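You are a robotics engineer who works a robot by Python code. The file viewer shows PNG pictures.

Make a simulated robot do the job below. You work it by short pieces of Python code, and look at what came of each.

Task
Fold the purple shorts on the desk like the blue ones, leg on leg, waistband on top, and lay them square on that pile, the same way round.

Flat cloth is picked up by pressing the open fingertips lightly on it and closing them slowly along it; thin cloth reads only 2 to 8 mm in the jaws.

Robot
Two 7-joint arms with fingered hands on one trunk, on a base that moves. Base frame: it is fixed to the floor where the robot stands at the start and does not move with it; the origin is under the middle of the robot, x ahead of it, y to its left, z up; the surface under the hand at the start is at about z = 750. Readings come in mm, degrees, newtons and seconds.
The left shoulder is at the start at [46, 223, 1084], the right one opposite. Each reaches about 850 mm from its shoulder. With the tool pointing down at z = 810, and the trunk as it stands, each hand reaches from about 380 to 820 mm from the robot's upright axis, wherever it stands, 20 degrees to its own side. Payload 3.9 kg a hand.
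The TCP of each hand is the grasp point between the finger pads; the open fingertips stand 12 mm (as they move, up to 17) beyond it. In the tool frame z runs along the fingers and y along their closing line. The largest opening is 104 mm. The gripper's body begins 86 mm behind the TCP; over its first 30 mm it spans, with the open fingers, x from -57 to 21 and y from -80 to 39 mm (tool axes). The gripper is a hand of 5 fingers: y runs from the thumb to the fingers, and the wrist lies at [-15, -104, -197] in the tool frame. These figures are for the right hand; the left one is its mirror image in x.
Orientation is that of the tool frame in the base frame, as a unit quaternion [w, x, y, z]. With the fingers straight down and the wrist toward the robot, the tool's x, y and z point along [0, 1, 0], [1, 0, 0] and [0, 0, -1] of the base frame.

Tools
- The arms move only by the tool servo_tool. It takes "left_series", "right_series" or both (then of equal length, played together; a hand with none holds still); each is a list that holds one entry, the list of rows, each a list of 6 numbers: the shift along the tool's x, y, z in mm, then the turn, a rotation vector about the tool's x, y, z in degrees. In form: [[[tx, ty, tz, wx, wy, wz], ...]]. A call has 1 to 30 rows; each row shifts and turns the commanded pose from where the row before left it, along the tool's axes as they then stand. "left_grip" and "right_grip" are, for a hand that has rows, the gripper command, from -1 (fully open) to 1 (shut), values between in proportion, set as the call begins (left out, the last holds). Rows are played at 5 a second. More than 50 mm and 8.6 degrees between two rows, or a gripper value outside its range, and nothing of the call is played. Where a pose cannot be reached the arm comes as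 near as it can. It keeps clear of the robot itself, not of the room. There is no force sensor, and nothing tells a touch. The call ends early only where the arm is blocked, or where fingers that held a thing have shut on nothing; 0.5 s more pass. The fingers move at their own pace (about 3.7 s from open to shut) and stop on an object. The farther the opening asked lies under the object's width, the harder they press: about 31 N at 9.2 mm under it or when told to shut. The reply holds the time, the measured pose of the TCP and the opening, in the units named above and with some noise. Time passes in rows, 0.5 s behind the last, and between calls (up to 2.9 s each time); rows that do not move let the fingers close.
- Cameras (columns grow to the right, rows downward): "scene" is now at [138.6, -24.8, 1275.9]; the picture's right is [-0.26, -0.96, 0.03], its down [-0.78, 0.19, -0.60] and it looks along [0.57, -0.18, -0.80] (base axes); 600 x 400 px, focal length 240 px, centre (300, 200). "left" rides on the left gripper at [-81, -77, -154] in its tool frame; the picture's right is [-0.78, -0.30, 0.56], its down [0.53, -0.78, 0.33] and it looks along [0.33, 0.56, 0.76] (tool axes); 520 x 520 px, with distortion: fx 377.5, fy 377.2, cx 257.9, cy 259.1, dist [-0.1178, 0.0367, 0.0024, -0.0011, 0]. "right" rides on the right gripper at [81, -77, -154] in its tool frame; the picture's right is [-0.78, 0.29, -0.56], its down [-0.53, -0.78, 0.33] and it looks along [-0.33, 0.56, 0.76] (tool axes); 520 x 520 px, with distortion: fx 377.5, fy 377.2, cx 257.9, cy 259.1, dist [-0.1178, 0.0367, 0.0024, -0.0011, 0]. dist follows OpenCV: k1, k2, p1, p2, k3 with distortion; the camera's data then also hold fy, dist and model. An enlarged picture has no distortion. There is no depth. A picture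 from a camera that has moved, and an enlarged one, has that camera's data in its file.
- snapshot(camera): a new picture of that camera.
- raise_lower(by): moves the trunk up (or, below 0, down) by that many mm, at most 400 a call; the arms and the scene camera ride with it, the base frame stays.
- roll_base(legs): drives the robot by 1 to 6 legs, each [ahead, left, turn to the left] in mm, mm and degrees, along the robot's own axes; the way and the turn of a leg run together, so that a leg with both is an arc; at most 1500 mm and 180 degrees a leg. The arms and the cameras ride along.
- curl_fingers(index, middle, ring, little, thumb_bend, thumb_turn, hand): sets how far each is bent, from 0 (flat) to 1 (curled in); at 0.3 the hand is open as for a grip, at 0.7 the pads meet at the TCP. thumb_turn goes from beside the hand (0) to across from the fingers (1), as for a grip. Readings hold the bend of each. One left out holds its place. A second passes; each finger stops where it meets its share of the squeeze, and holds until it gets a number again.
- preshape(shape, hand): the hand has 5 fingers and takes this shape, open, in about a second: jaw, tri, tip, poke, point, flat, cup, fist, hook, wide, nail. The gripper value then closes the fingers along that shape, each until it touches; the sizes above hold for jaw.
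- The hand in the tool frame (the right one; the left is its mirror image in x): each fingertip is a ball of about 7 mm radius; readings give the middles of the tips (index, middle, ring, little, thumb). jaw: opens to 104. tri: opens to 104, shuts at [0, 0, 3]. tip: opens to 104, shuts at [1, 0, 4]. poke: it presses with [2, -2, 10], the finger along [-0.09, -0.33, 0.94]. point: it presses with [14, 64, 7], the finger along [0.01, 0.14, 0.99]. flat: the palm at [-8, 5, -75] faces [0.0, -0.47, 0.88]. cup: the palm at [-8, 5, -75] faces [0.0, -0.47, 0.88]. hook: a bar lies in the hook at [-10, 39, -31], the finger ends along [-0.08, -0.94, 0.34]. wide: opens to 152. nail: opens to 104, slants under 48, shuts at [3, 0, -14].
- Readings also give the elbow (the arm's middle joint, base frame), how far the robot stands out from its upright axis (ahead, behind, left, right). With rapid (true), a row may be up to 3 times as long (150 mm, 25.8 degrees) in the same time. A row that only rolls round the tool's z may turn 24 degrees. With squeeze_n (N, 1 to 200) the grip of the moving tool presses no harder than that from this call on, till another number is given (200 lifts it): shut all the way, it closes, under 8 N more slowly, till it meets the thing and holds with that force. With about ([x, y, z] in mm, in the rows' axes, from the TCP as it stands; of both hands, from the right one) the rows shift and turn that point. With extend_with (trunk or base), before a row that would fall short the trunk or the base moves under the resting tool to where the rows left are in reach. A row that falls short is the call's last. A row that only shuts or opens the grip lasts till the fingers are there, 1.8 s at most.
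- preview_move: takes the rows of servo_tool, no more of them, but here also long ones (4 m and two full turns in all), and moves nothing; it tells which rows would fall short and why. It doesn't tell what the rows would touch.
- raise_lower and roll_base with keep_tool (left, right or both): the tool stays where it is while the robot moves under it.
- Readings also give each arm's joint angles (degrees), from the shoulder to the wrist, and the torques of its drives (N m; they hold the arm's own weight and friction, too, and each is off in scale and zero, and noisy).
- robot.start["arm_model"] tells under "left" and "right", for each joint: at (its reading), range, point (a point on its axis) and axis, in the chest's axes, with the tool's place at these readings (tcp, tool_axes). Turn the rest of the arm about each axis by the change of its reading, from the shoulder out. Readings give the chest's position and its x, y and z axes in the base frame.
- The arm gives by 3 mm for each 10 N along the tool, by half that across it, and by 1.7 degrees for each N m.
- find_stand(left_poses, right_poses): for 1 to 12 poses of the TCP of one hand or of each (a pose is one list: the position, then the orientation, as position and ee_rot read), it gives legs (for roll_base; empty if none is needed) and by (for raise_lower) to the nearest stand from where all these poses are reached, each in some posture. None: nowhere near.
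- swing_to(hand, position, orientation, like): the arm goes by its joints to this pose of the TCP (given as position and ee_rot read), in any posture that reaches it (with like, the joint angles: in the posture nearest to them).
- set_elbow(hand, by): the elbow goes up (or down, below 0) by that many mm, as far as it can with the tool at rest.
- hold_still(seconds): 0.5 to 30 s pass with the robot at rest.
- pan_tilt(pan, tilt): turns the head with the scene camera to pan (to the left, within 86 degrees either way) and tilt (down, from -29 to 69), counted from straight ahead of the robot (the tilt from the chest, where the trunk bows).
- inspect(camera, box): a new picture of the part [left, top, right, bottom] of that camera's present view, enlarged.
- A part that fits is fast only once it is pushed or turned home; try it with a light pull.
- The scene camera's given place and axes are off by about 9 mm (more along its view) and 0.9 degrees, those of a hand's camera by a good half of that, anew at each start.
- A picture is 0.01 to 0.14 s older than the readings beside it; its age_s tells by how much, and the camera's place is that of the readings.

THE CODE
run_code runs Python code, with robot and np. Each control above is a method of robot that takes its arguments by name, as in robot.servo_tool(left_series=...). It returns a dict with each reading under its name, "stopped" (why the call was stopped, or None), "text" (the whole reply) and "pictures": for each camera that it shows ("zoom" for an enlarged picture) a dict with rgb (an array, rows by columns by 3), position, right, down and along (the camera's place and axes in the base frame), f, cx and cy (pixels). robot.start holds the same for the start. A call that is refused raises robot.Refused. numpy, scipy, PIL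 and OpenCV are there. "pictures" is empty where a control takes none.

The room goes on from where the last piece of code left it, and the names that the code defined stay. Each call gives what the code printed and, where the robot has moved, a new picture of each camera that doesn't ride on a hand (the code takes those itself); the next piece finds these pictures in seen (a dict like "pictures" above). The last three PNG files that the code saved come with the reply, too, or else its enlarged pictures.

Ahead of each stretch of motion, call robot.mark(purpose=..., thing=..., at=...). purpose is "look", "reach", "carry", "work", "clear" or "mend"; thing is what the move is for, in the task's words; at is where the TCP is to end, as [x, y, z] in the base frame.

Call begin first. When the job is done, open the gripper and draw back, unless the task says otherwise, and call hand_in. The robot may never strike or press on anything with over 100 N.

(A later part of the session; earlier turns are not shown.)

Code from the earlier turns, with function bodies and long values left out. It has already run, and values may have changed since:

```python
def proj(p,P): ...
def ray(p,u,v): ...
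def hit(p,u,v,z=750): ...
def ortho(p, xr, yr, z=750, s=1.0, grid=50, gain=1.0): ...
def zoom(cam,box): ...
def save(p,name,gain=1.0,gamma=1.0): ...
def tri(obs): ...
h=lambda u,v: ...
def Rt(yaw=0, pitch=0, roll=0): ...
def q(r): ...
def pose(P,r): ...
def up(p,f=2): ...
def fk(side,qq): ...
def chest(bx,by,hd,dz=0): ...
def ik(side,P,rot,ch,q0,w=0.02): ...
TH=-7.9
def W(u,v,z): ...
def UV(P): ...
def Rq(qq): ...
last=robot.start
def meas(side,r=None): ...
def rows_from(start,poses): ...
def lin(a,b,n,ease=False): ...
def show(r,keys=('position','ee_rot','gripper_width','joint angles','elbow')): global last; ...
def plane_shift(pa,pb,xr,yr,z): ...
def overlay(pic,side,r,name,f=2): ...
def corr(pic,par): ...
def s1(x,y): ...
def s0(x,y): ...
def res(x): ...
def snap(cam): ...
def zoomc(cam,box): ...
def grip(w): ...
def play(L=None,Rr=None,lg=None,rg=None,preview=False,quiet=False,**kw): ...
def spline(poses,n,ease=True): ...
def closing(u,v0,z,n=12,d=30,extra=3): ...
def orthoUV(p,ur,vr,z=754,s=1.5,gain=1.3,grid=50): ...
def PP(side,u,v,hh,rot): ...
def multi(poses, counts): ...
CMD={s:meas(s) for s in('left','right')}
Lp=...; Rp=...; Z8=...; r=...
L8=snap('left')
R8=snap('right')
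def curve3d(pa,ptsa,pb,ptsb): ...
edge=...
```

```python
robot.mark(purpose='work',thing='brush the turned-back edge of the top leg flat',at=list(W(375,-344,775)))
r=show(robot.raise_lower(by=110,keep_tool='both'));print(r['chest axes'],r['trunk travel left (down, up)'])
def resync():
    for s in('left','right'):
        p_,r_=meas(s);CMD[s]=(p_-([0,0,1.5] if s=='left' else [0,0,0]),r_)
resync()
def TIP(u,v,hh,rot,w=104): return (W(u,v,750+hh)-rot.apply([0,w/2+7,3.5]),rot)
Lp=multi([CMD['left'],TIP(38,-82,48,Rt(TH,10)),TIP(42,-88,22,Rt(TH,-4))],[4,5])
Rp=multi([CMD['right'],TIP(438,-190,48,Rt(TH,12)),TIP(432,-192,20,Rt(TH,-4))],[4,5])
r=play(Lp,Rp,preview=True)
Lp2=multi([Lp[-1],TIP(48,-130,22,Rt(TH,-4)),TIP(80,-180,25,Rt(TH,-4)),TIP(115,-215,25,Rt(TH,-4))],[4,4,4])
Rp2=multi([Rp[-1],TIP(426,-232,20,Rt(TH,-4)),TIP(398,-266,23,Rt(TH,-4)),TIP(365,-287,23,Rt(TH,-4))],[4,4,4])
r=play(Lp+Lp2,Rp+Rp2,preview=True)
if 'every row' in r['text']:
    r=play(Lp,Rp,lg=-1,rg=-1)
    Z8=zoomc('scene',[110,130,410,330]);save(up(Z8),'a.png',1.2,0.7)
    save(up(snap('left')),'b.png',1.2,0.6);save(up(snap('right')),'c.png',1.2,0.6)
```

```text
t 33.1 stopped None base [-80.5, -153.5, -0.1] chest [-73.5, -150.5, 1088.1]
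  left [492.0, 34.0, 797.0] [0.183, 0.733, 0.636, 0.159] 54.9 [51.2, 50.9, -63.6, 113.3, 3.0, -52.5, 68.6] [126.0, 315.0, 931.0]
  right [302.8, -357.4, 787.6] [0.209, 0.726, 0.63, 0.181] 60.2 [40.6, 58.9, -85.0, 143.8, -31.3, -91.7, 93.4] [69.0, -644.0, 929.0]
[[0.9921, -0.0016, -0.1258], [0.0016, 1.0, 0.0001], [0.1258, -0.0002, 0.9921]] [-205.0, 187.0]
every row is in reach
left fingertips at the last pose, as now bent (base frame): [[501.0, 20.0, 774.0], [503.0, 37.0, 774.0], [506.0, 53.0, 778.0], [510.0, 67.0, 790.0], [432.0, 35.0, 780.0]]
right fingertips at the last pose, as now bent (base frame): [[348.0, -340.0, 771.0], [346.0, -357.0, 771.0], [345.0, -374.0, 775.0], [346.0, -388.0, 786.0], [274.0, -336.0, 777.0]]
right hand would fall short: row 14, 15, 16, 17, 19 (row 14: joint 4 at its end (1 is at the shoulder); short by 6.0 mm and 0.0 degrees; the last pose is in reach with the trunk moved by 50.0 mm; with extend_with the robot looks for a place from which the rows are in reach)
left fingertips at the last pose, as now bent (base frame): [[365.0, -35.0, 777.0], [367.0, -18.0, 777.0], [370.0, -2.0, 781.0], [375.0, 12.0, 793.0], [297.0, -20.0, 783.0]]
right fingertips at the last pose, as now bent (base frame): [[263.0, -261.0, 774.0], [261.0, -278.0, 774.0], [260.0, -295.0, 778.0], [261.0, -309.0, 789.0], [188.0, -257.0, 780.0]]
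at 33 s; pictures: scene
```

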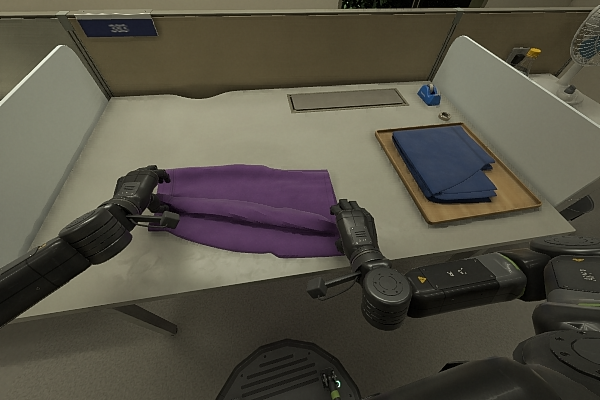

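```python
print([l for l in last['text'].split('\n') if l.split(':')[0] not in last])
r=play(Lp,Rp,lg=-1,rg=-1)
r=show(robot.raise_lower(by=110,keep_tool='both'));print(r['chest axes'],r['trunk travel left (down, up)'],[l for l in r['text'].split('\n') if l.split(':')[0] not in r])
for s in('left','right'): print(s,(meas(s)[0]-CMD[s][0]).round(1))
Z8=zoomc('scene',[110,130,410,330]);save(up(Z8),'a.png',1.2,0.7)
save(up(snap('left')),'b.png',1.2,0.6);save(up(snap('right')),'c.png',1.2,0.6)
```

```text
[]
t 35.5 stopped None base [-80.5, -153.5, -0.1] chest [-72.8, -150.5, 1087.9]
  left [467.4, 30.3, 780.4] 98.6 [67.5, 44.6, -67.9, 102.7, 46.0, -71.7, 48.3] [10.75, 3.91, 4.46, 2.8, -0.61, 0.52, 0.04]
  right [311.2, -342.6, 776.3] 103.3 [56.8, 55.5, -71.3, 137.2, 28.1, -91.1, 82.2] [9.48, 4.37, 5.48, 2.66, -0.6, 0.11, 0.03]
   left uv [  42.3 -146.7] err [-0.1 -0.2  0.8] [-0.2  0.2 -0. ] tips [[-6.1, 58.8, 2.6], [10.9, 59.1, 3.9], [27.7, 60.0, -0.2], [42.3, 53.3, -17.7], [-0.5, -59.6, 1.9]]
   right uv [ 433.1 -250.1] err [ 0.3 -1.1 -1.3] [-0.6 -2.7  0.4] tips [[6.2, 57.8, 2.8], [-11.2, 58.5, 3.6], [-27.5, 60.8, 0.0], [-42.3, 56.2, -19.1], [0.4, -59.7, 2.1]]
t 37.7 stopped None base [-80.5, -153.5, -0.1] chest [-102.5, -150.6, 1199.1]
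  left [466.7, 30.1, 779.3] [-0.026, 0.754, 0.656, -0.025] 98.6 [55.7, 37.9, -74.7, 85.0, 39.3, -55.5, 47.2] [160.0, 258.0, 1045.0]
  right [311.3, -342.1, 774.8] [-0.009, 0.752, 0.659, -0.009] 103.3 [44.0, 50.6, -80.2, 119.1, 14.7, -74.8, 84.5] [89.0, -614.0, 1037.1]
[[0.9997, -0.0016, -0.0245], [0.0016, 1.0, 0.0002], [0.0245, -0.0002, 0.9997]] [-315.0, 77.0] []
left [-0.8 -0.4 -0.3]
right [ 0.4 -0.6 -2.8]
at 38 s; pictures: scene, a.png, b.png, c.png
```

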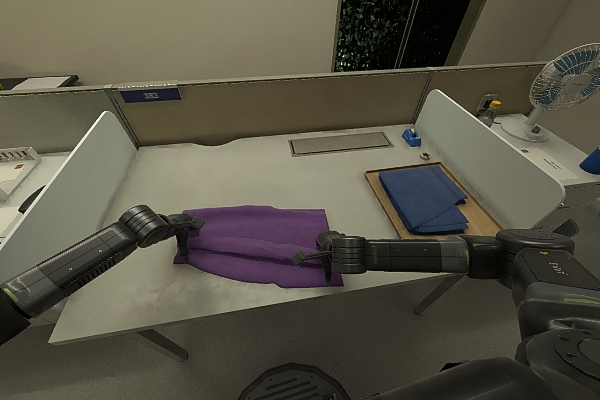

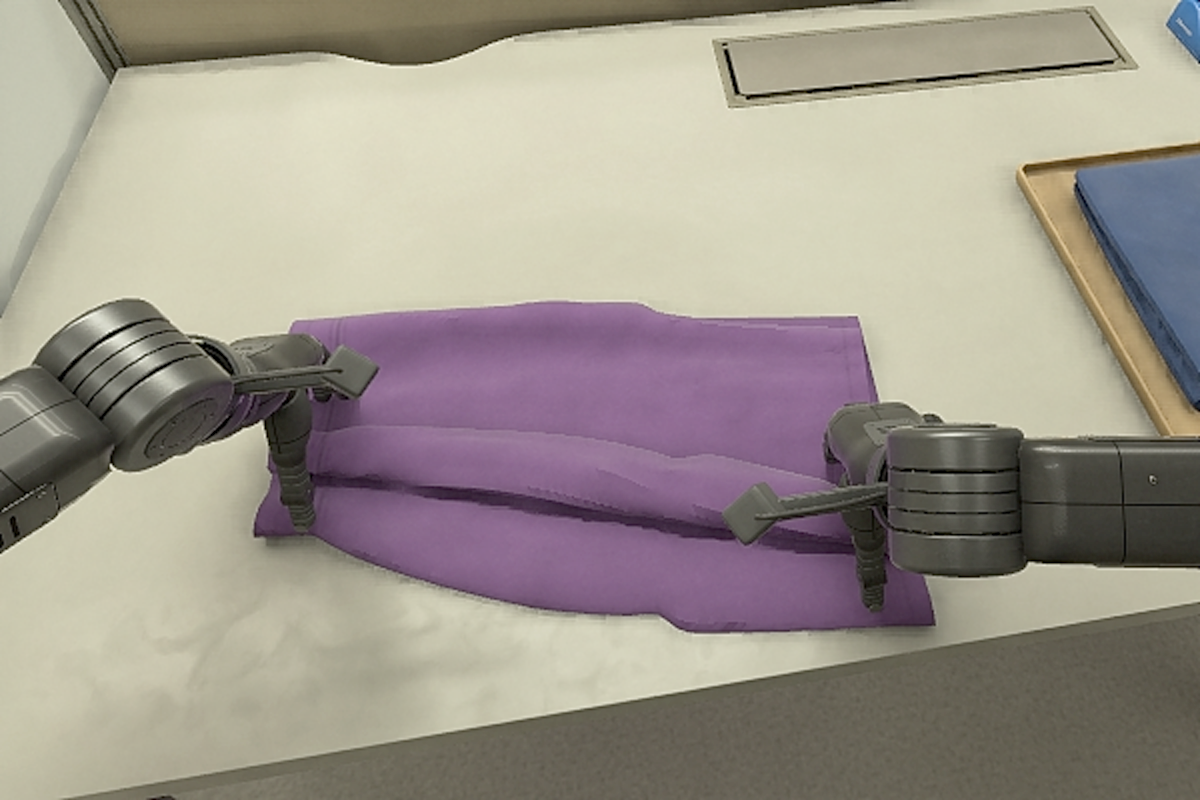

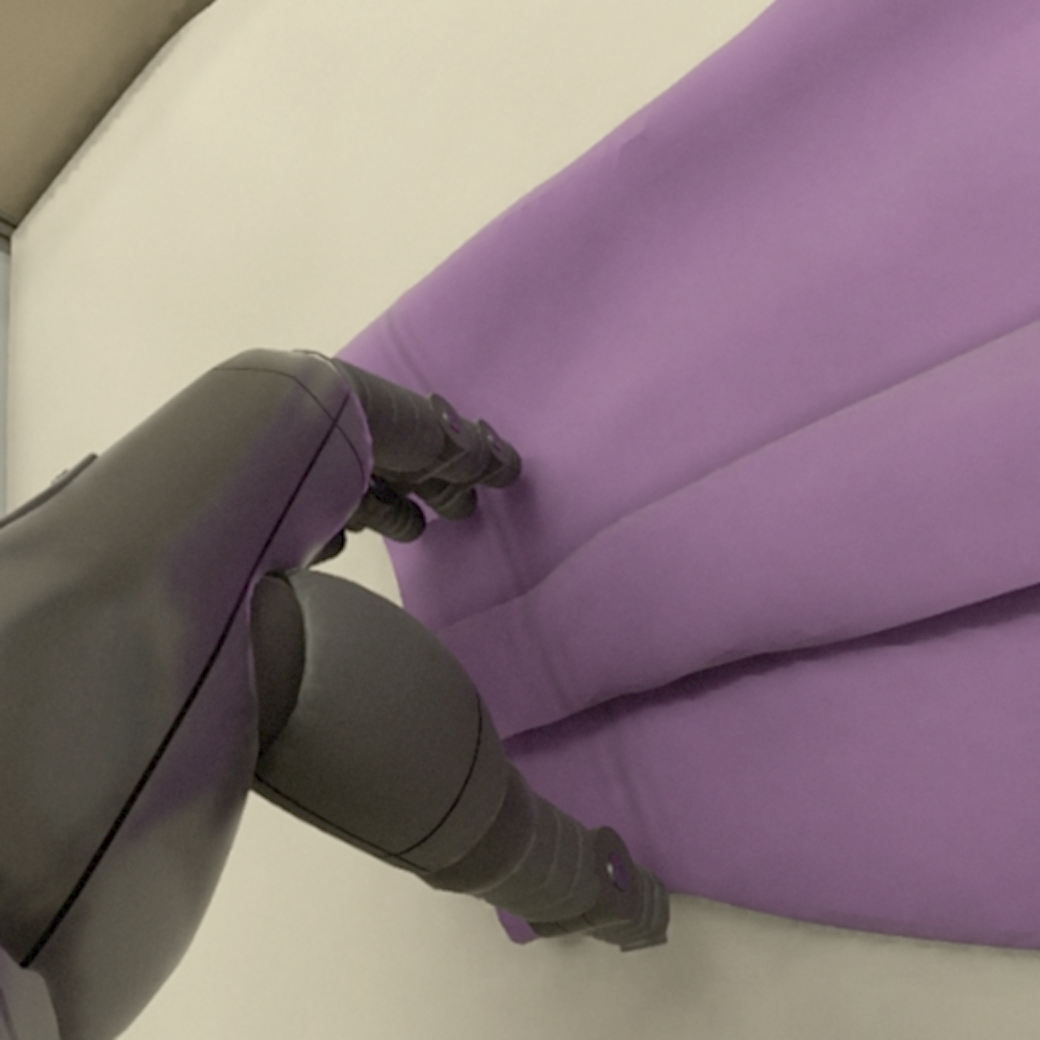

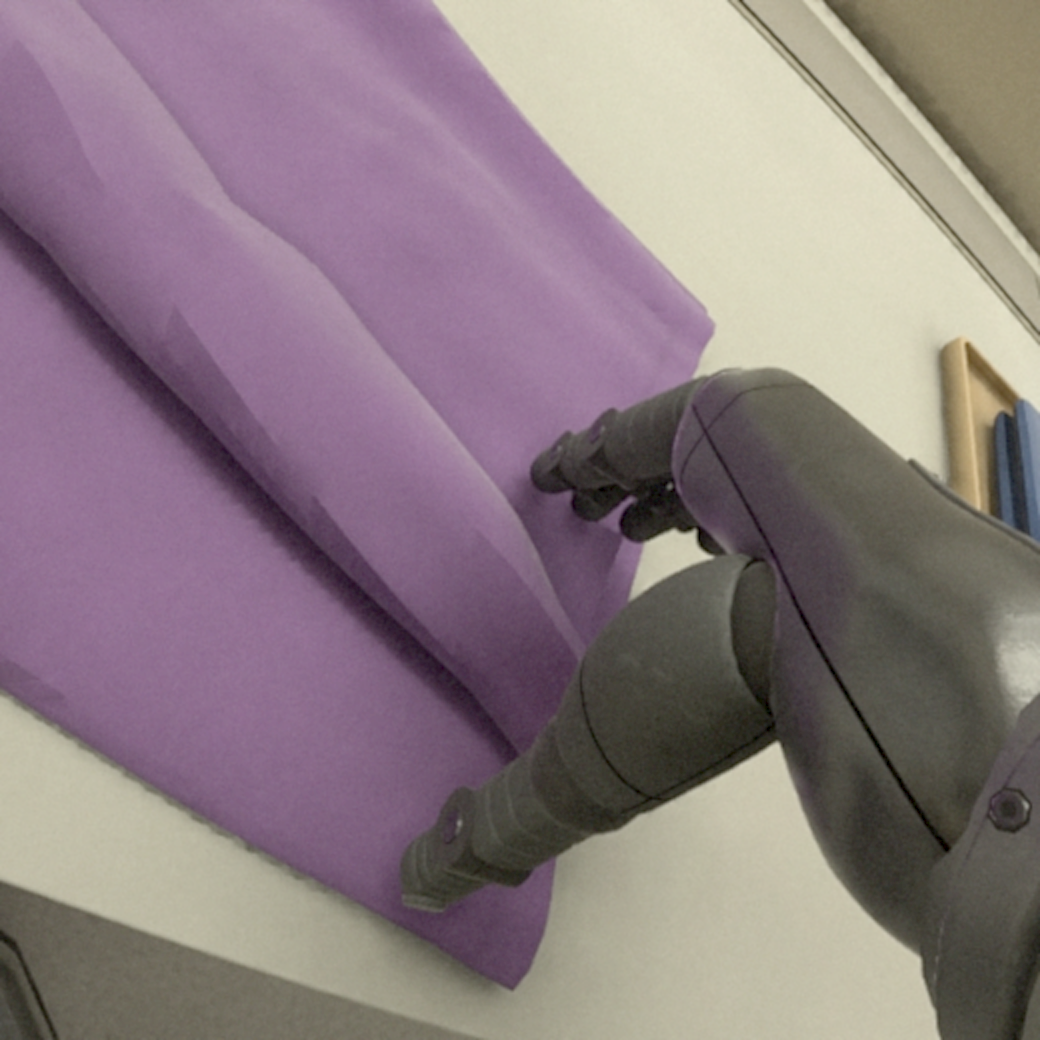

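```python
resync()
L9=snap('left');R9=snap('right');Z9=zoomc('scene',[170,200,260,260]);save(up(Z9),'a.png',1.3,0.6)
Z8=zoomc('scene',[110,130,410,330])
curve3d(Z8,[h(*x) for x in[(322,431),(340,429),(365,425),(400,426),(450,428)]],L9,[h(*x) for x in[(440,630),(490,607),(528,592),(560,563),(600,532),(660,500),(750,456),(850,405),(1039,320)]])
curve3d(Z8,[h(*x) for x in[(673,458),(715,456),(770,467),(820,477)]],R9,[h(*x) for x in[(80,0),(150,95),(230,200),(310,257),(400,370),(470,455),(520,520),(555,590),(582,645)]])
print(last['left_fingertips'],[ (UV(meas(s)[0]+meas(s)[1].apply(t)).round(),round((meas(s)[0]+meas(s)[1].apply(t))[2]-750)) for s in('left','right') for t in last[s+'_fingertips']])
```

```text
(160.75, 215.25) [  48. -136.] 38 [0.0, 0.0]
(169.75, 214.25) [  58. -132.] 33 [0.0, 0.0]
(182.25, 212.25) [  78. -134.] 37 [0.1, 0.1]
(199.75, 212.75) [ 102. -133.] 30 [0.1, 0.1]
(224.75, 213.75) [ 137. -133.] 22 [0.1, 0.1]
(336.25, 228.75) [ 306. -166.] 1 [0.1, 0.1]
(357.25, 227.75) [ 339. -170.] 3 [0.2, 0.2]
(384.75, 233.25) [ 380. -183.] 1 [0.3, 0.3]
(409.75, 238.25) [ 418. -197.] 1 [0.1, 0.1]
[[-6.1, 58.8, 2.6], [10.9, 59.1, 3.9], [27.7, 60.0, -0.2], [43.1, 55.9, -18.7], [-0.5, -59.6, 1.9]] [(array([ 49., -89.]), 22), (array([ 32., -89.]), 21), (array([ 15., -87.]), 25), (array([ -1., -90.]), 44), (array([  43., -207.]), 32), (array([ 426., -192.]), 21), (array([ 443., -192.]), 20), (array([ 460., -189.]), 23), (array([ 474., -193.]), 43), (array([ 433., -310.]), 24)]
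at 38 s; pictures: a.png
```

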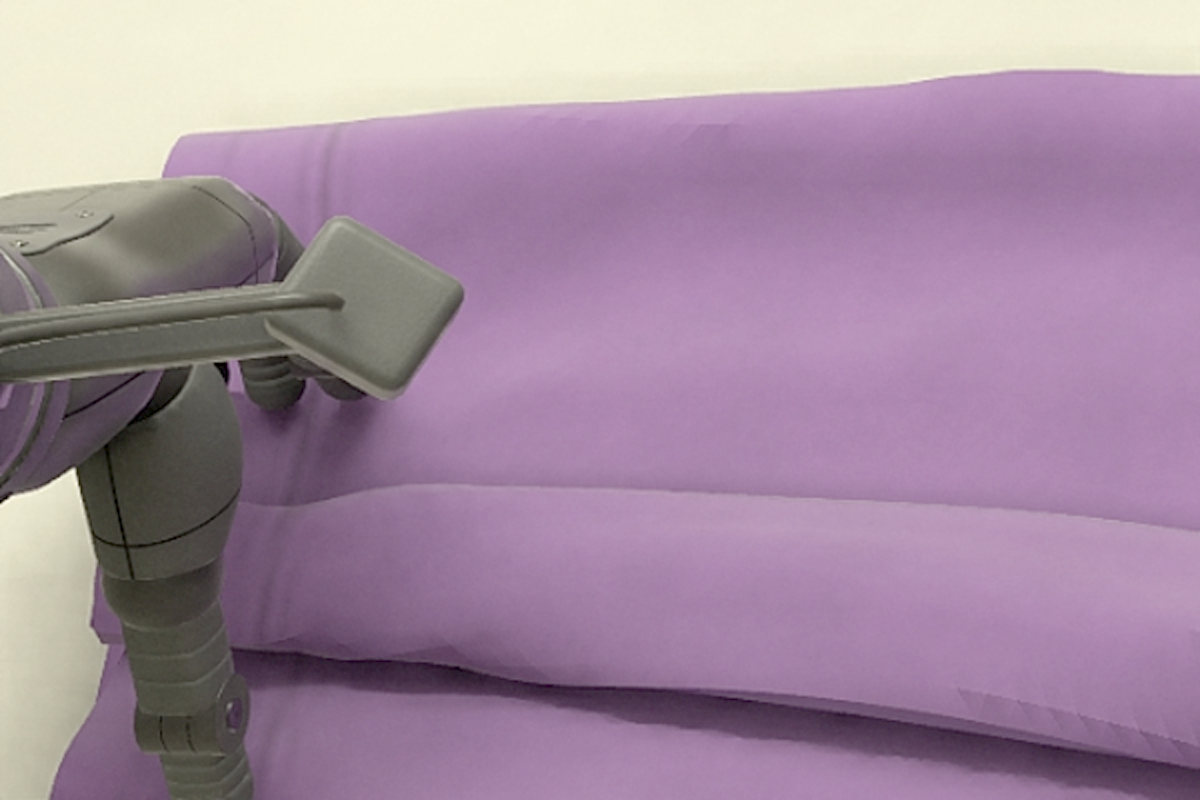

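```python
Lp2=multi([CMD['left'],TIP(48,-108,18,Rt(TH,-4)),TIP(54,-145,20,Rt(TH,-4)),TIP(80,-185,24,Rt(TH,-4)),TIP(115,-215,25,Rt(TH,-4))],[3,4,4,4])
Rp2=multi([CMD['right'],TIP(432,-208,18,Rt(TH,-4)),TIP(426,-238,19,Rt(TH,-4)),TIP(398,-268,23,Rt(TH,-4)),TIP(365,-285,23,Rt(TH,-4))],[3,4,4,4])
r=play(Lp2,Rp2,preview=True)
if 'every row' in r['text']:
    r=play(Lp2,Rp2)
    Z8=zoomc('scene',[140,170,380,330]);save(up(Z8),'a.png',1.2,0.7)
    save(up(snap('left')),'b.png',1.2,0.6);save(up(snap('right')),'c.png',1.2,0.6)
```

```text
every row is in reach
left fingertips at the last pose, as now bent (base frame): [[389.0, -38.0, 778.0], [392.0, -21.0, 777.0], [395.0, -5.0, 781.0], [395.0, 11.0, 799.0], [274.0, -16.0, 787.0]]
right fingertips at the last pose, as now bent (base frame): [[287.0, -265.0, 774.0], [285.0, -282.0, 773.0], [284.0, -299.0, 777.0], [280.0, -313.0, 796.0], [169.0, -254.0, 783.0]]
t 41.6 stopped None base [-80.5, -153.5, -0.1] chest [-103.4, -150.2, 1199.8]
  left [332.7, -24.2, 784.8] 98.6 [46.1, 41.9, -76.5, 113.5, 22.6, -71.8, 66.7] [8.02, 3.37, 4.14, 3.4, -0.63, 0.52, -0.1]
  right [229.0, -262.3, 781.1] 103.3 [38.5, 39.3, -83.6, 128.1, 7.9, -93.6, 91.8] [8.56, 1.67, 4.17, 3.87, -0.72, -0.03, -0.01]
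   left uv [ 114.8 -272.6] err [1.  0.1 2.2] [ 0.3 -0.  -0.1] tips [[-6.1, 58.8, 2.6], [10.9, 59.1, 3.9], [27.7, 60.0, -0.2], [43.1, 55.9, -19.0], [-0.5, -59.6, 1.9]]
   right uv [ 364.9 -342.6] err [1.  0.  0.5] [ 0.2 -0.3 -0.2] tips [[6.2, 57.8, 2.8], [-11.2, 58.5, 3.6], [-27.5, 60.8, 0.0], [-42.3, 56.2, -19.1], [0.4, -59.7, 2.1]]
at 42 s; pictures: scene, a.png, b.png, c.png
```

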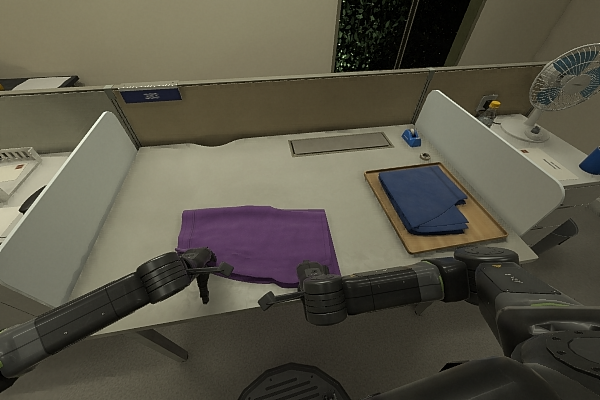

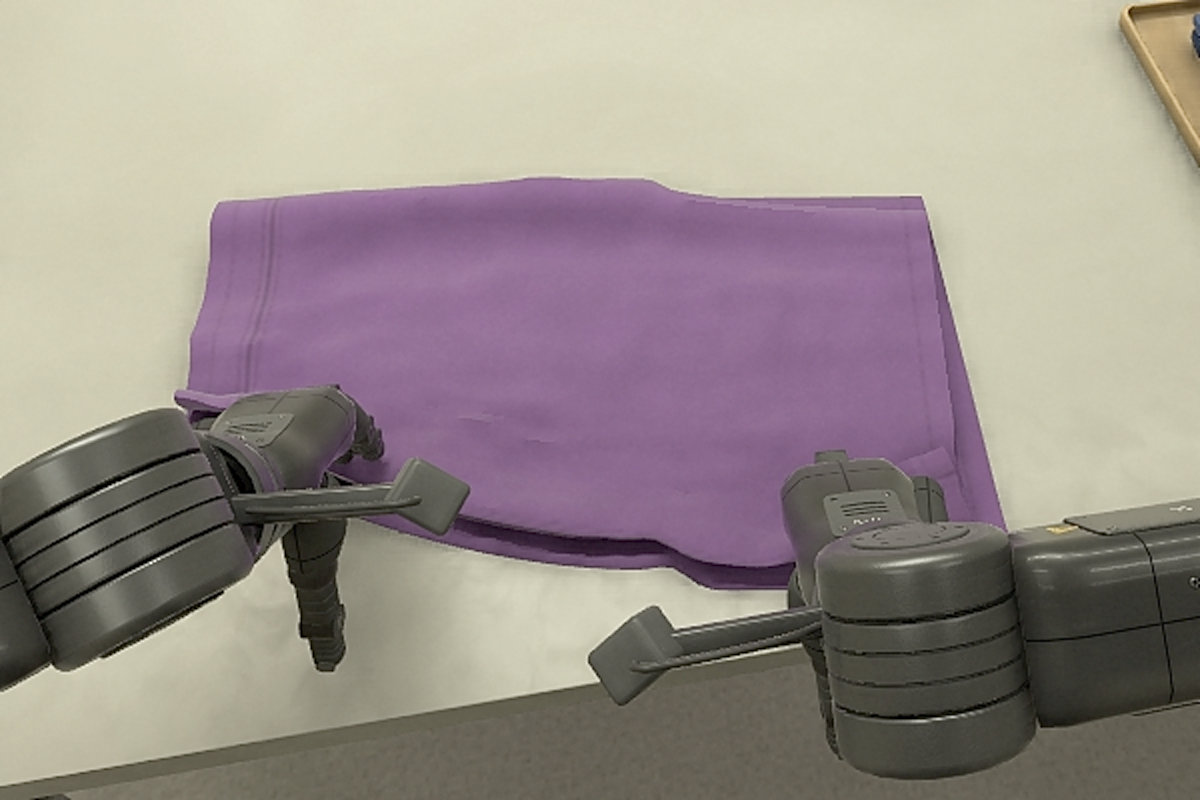

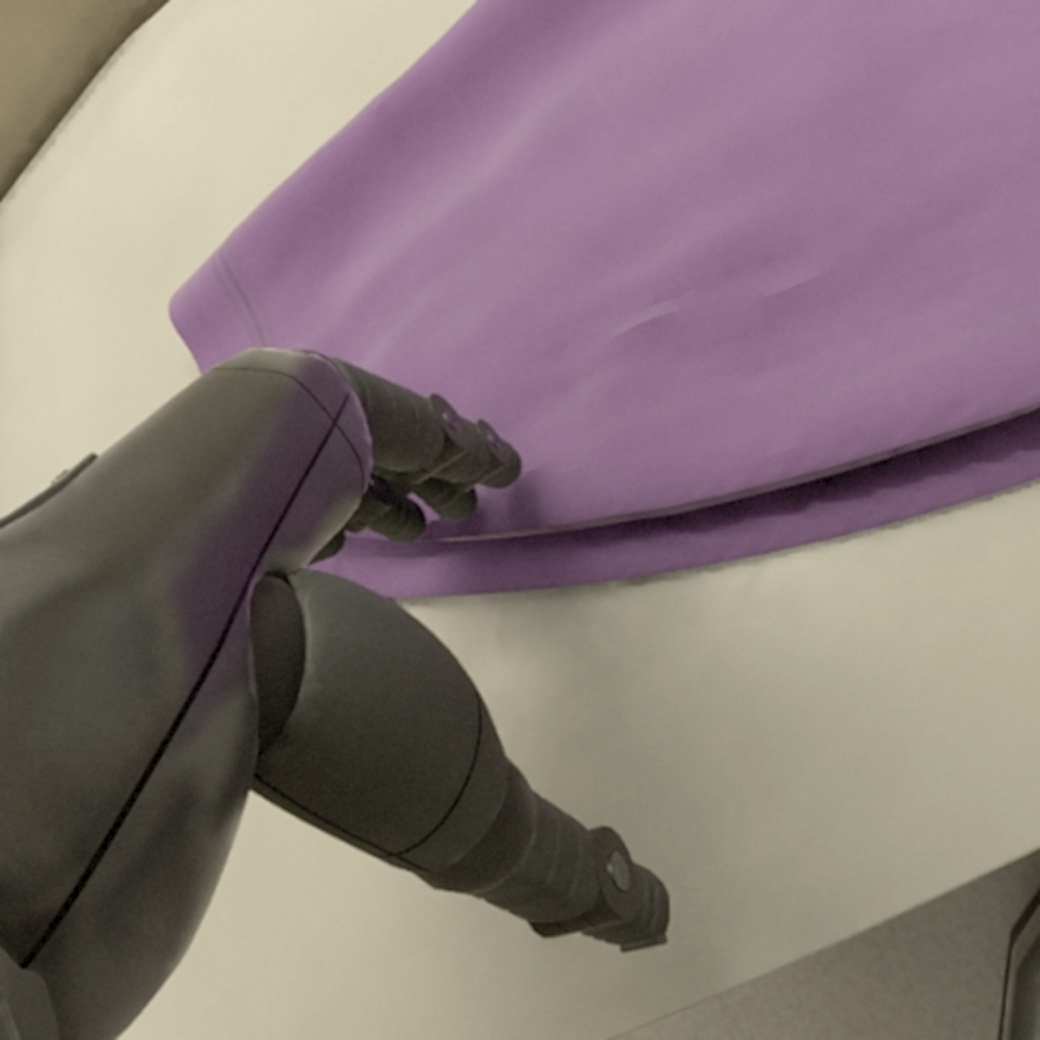

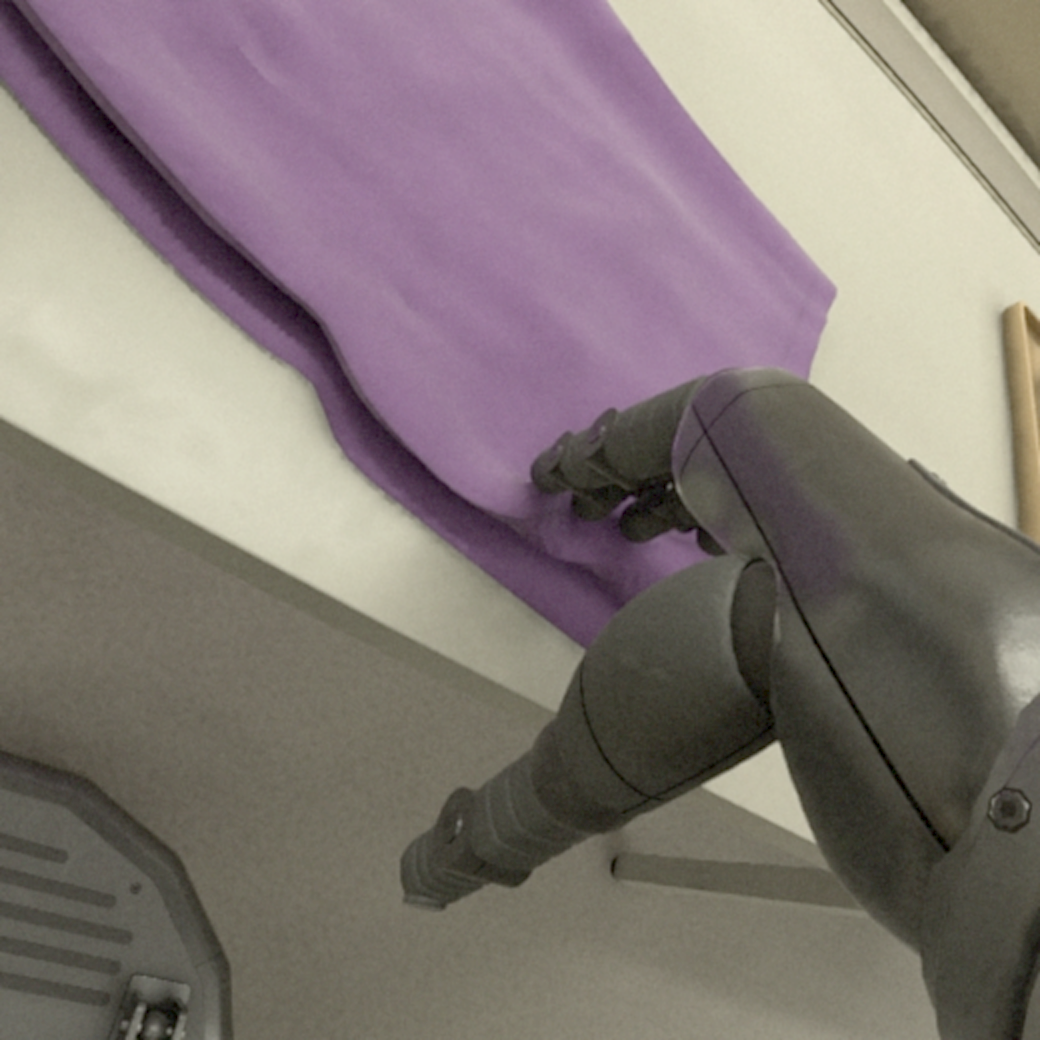

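```python
save(up(zoomc('scene',[160,220,235,270])),'a.png',1.4,0.6)
save(up(zoomc('scene',[285,240,360,290])),'b.png',1.4,0.6)
orthoUV(Z8,(-80,560),(-360,100),z=762,s=2).save('c.png')
```

```text
at 42 s; pictures: a.png, b.png, c.png
```

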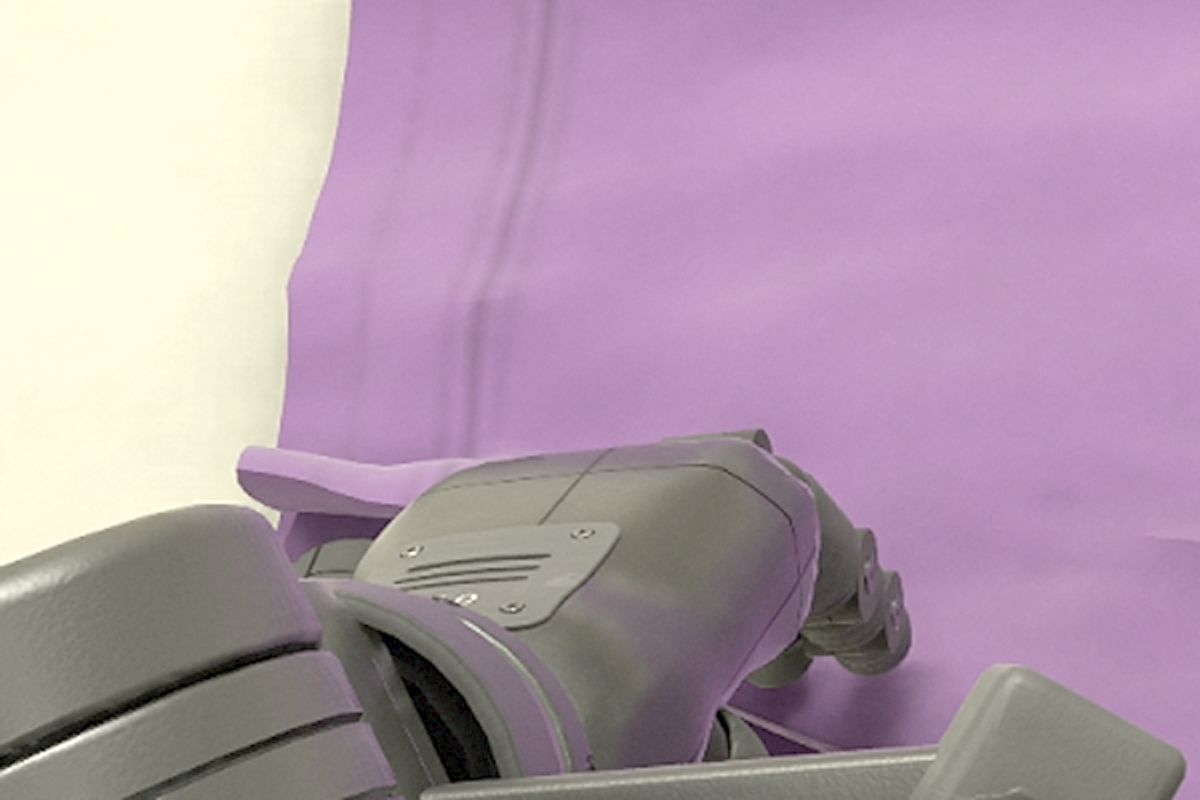

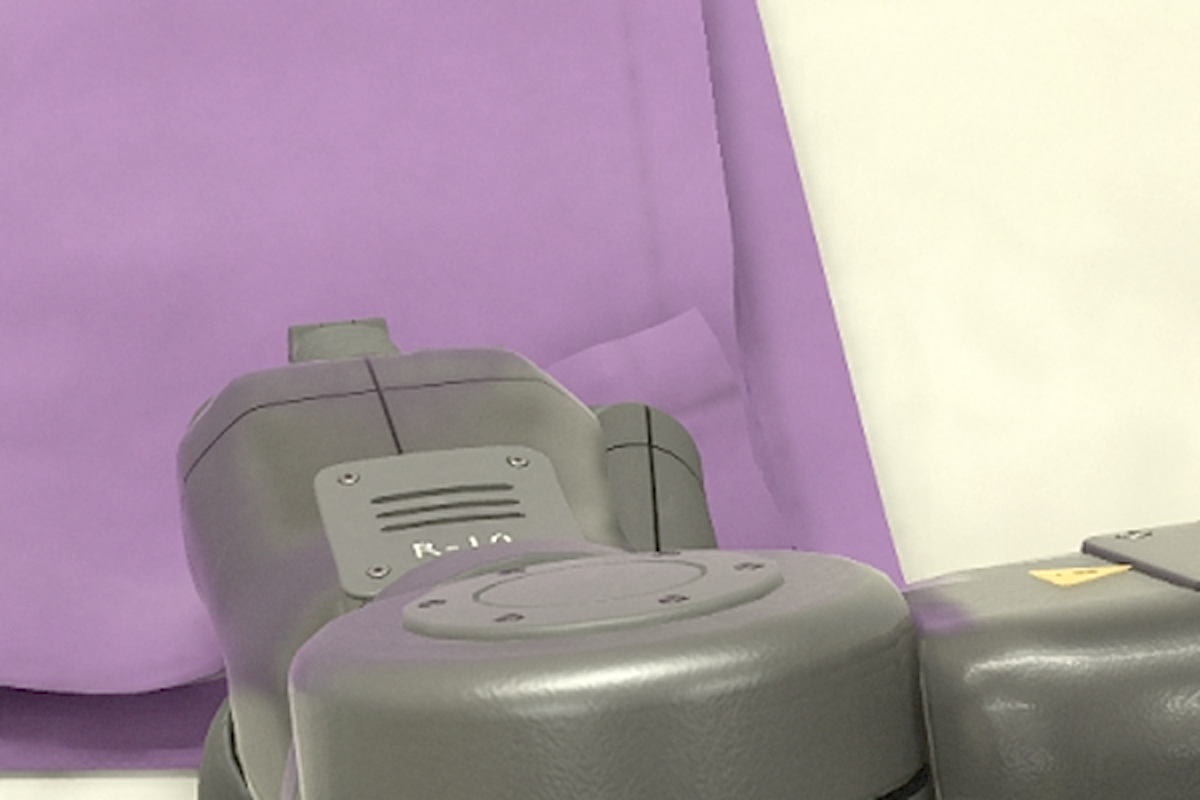

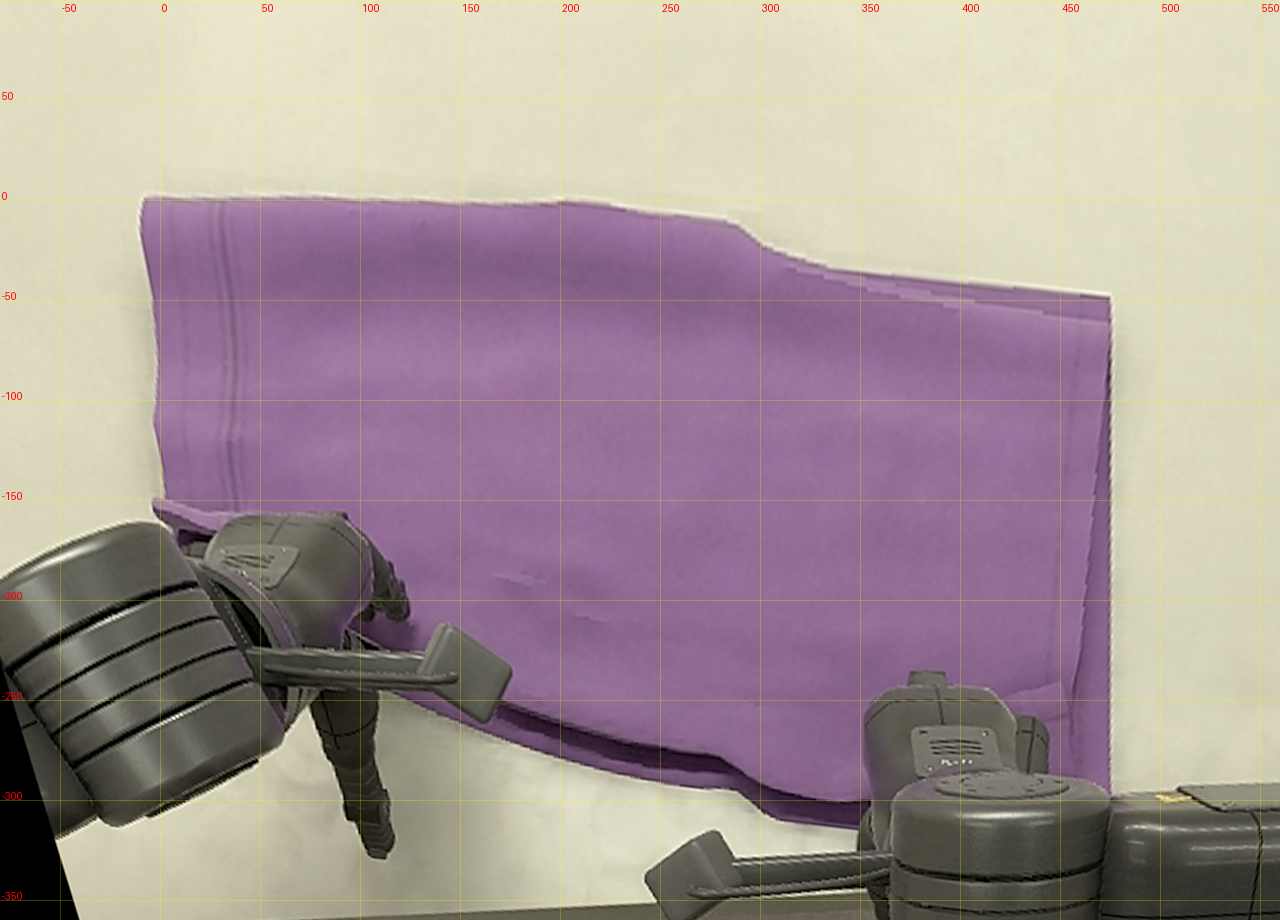

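```python
robot.mark(purpose='work',thing='brush the two corners of the top leg flat',at=list(W(450,-375,775)))
Lp=multi([CMD['left'],TIP(112,-160,30,Rt(TH,-4)),TIP(75,-118,28,Rt(TH,-4)),TIP(34,-115,22,Rt(TH,-4))],[3,3,3])
Rp=multi([CMD['right'],TIP(368,-245,28,Rt(TH,-4)),TIP(400,-212,26,Rt(TH,-4)),TIP(436,-212,20,Rt(TH,-4))],[3,3,3])
r=play(Lp,Rp,preview=True)
if 'every row' in r['text']:
    r=play(Lp,Rp)
    Z8=zoomc('scene',[140,170,380,330]);save(up(Z8),'a.png',1.2,0.7)
    L9=snap('left');R9=snap('right');save(up(L9),'b.png',1.2,0.6);save(up(R9),'c.png',1.2,0.6)
```

```text
every row is in reach
left fingertips at the last pose, as now bent (base frame): [[499.0, 29.0, 775.0], [502.0, 45.0, 774.0], [505.0, 62.0, 778.0], [505.0, 77.0, 798.0], [384.0, 50.0, 784.0]]
right fingertips at the last pose, as now bent (base frame): [[349.0, -345.0, 771.0], [348.0, -362.0, 770.0], [346.0, -379.0, 774.0], [343.0, -394.0, 793.0], [232.0, -335.0, 780.0]]
t 43.8 stopped None base [-80.5, -153.5, -0.1] chest [-103.4, -150.4, 1200.8]
  left [442.5, 42.5, 782.4] 98.6 [53.1, 41.9, -73.6, 91.4, 37.1, -56.8, 49.2] [9.61, 4.52, 4.43, 3.3, -0.53, 0.71, 0.07]
  right [291.6, -343.3, 777.8] 103.3 [42.2, 51.9, -78.8, 121.6, 16.6, -76.1, 84.4] [9.81, 4.53, 5.5, 3.16, -0.6, 0.04, 0.02]
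   left uv [  33.6 -173. ] err [0.6 0.3 2.8] [ 0.1 -0.  -0.1] tips [[-6.1, 58.8, 2.6], [10.9, 59.1, 3.9], [27.7, 60.0, -0.2], [43.1, 55.9, -19.0], [-0.5, -59.6, 1.9]]
   right uv [ 436.5 -269.5] err [ 1.1 -0.6  0.2] [ 0.2 -0.1 -0.2] tips [[6.2, 57.8, 2.8], [-11.2, 58.5, 3.6], [-27.5, 60.8, 0.0], [-42.3, 56.2, -19.1], [0.4, -59.7, 2.1]]
at 44 s; pictures: scene, a.png, b.png, c.png
```

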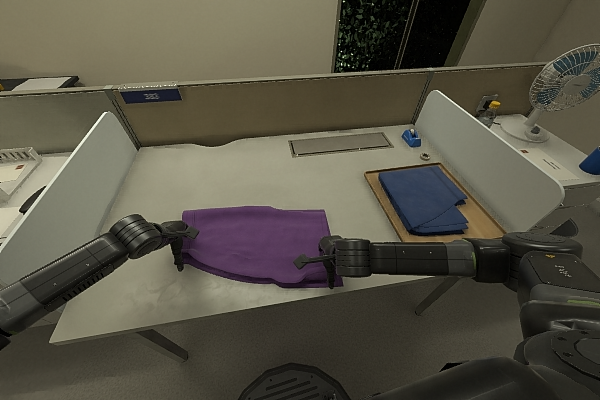

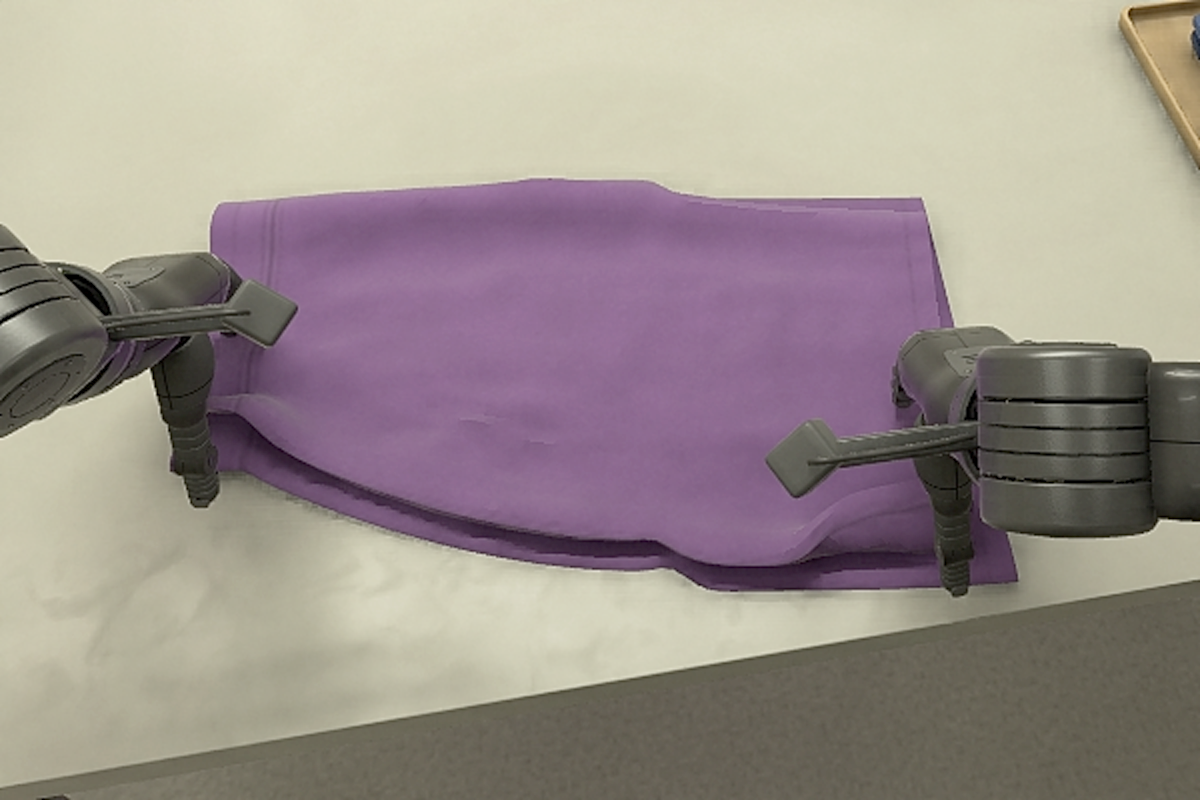

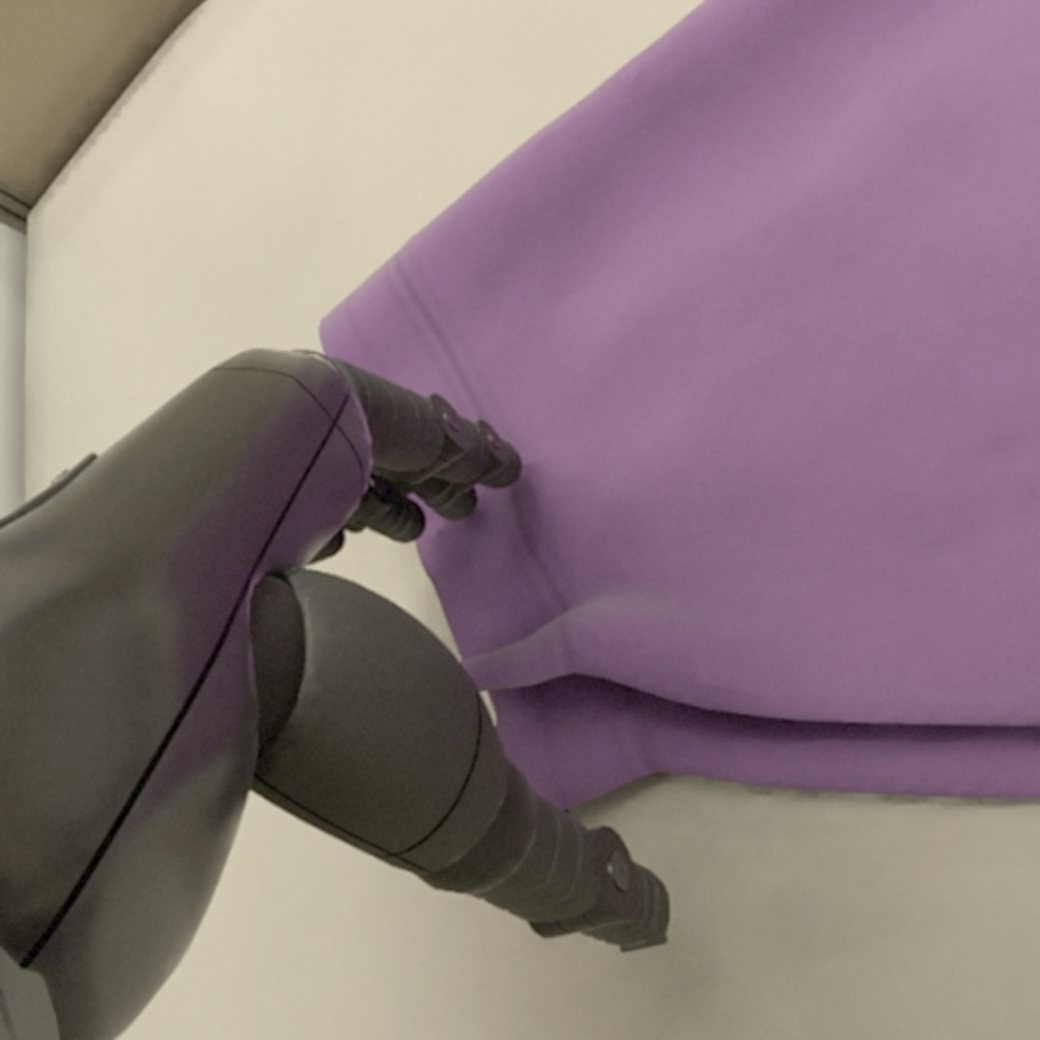

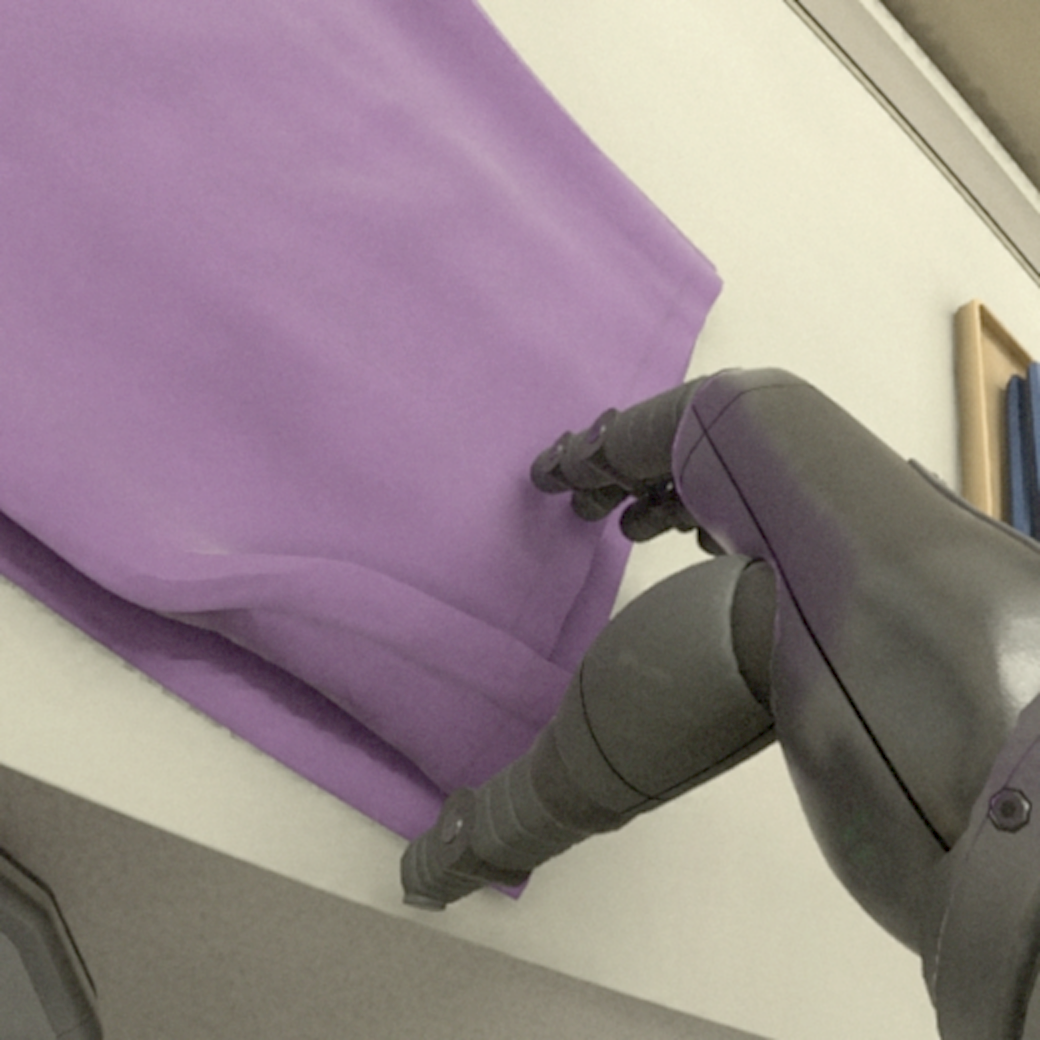

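```python
Lp=multi([CMD['left'],TIP(32,-140,19,Rt(TH,-4)),TIP(29,-175,16,Rt(TH,-4)),TIP(27,-208,14,Rt(TH,-4))],[3,4,5])
Rp=multi([CMD['right'],TIP(437,-245,18,Rt(TH,-4)),TIP(440,-290,17,Rt(TH,-4)),TIP(446,-328,15,Rt(TH,-4))],[3,4,5])
r=play(Lp,Rp,preview=True)
if 'every row' in r['text']:
    r=play(Lp,Rp)
    Z8=zoomc('scene',[140,170,380,330]);save(up(Z8),'a.png',1.2,0.7)
    L9=snap('left');R9=snap('right');save(up(L9),'b.png',1.2,0.6);save(up(R9),'c.png',1.2,0.6)
```

```text
every row is in reach
left fingertips at the last pose, as now bent (base frame): [[407.0, 48.0, 767.0], [410.0, 65.0, 766.0], [414.0, 82.0, 770.0], [413.0, 97.0, 789.0], [292.0, 70.0, 776.0]]
right fingertips at the last pose, as now bent (base frame): [[233.0, -339.0, 766.0], [232.0, -356.0, 765.0], [230.0, -373.0, 768.0], [227.0, -388.0, 788.0], [116.0, -328.0, 775.0]]
t 46.7 stopped None base [-80.5, -153.5, -0.1] chest [-104.2, -150.2, 1200.7]
  left [350.7, 62.1, 774.1] 98.6 [45.0, 53.3, -74.5, 109.9, 28.2, -58.5, 59.4] [8.09, 6.01, 4.33, 3.08, -0.42, 0.49, -0.1]
  right [174.9, -336.5, 772.4] 103.3 [30.4, 56.0, -85.4, 136.9, -0.2, -85.0, 94.3] [6.65, 6.2, 3.78, 4.75, -0.62, -0.13, 0.01]
   left uv [  26.8 -266.6] err [-0.   0.2  2.5] [ 0.3 -0.  -0.1] tips [[-6.1, 58.8, 2.6], [10.9, 59.1, 3.9], [27.7, 60.0, -0.2], [43.1, 55.9, -19.0], [-0.5, -59.6, 1.9]]
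   right uv [ 445.8 -386. ] err [ 0.6  0.1 -0.2] [ 0.2 -0.3 -0.2] tips [[6.2, 57.8, 2.8], [-11.2, 58.5, 3.6], [-27.5, 60.8, 0.0], [-42.3, 56.2, -19.1], [0.4, -59.7, 2.1]]
at 47 s; pictures: scene, a.png, b.png, c.png
```

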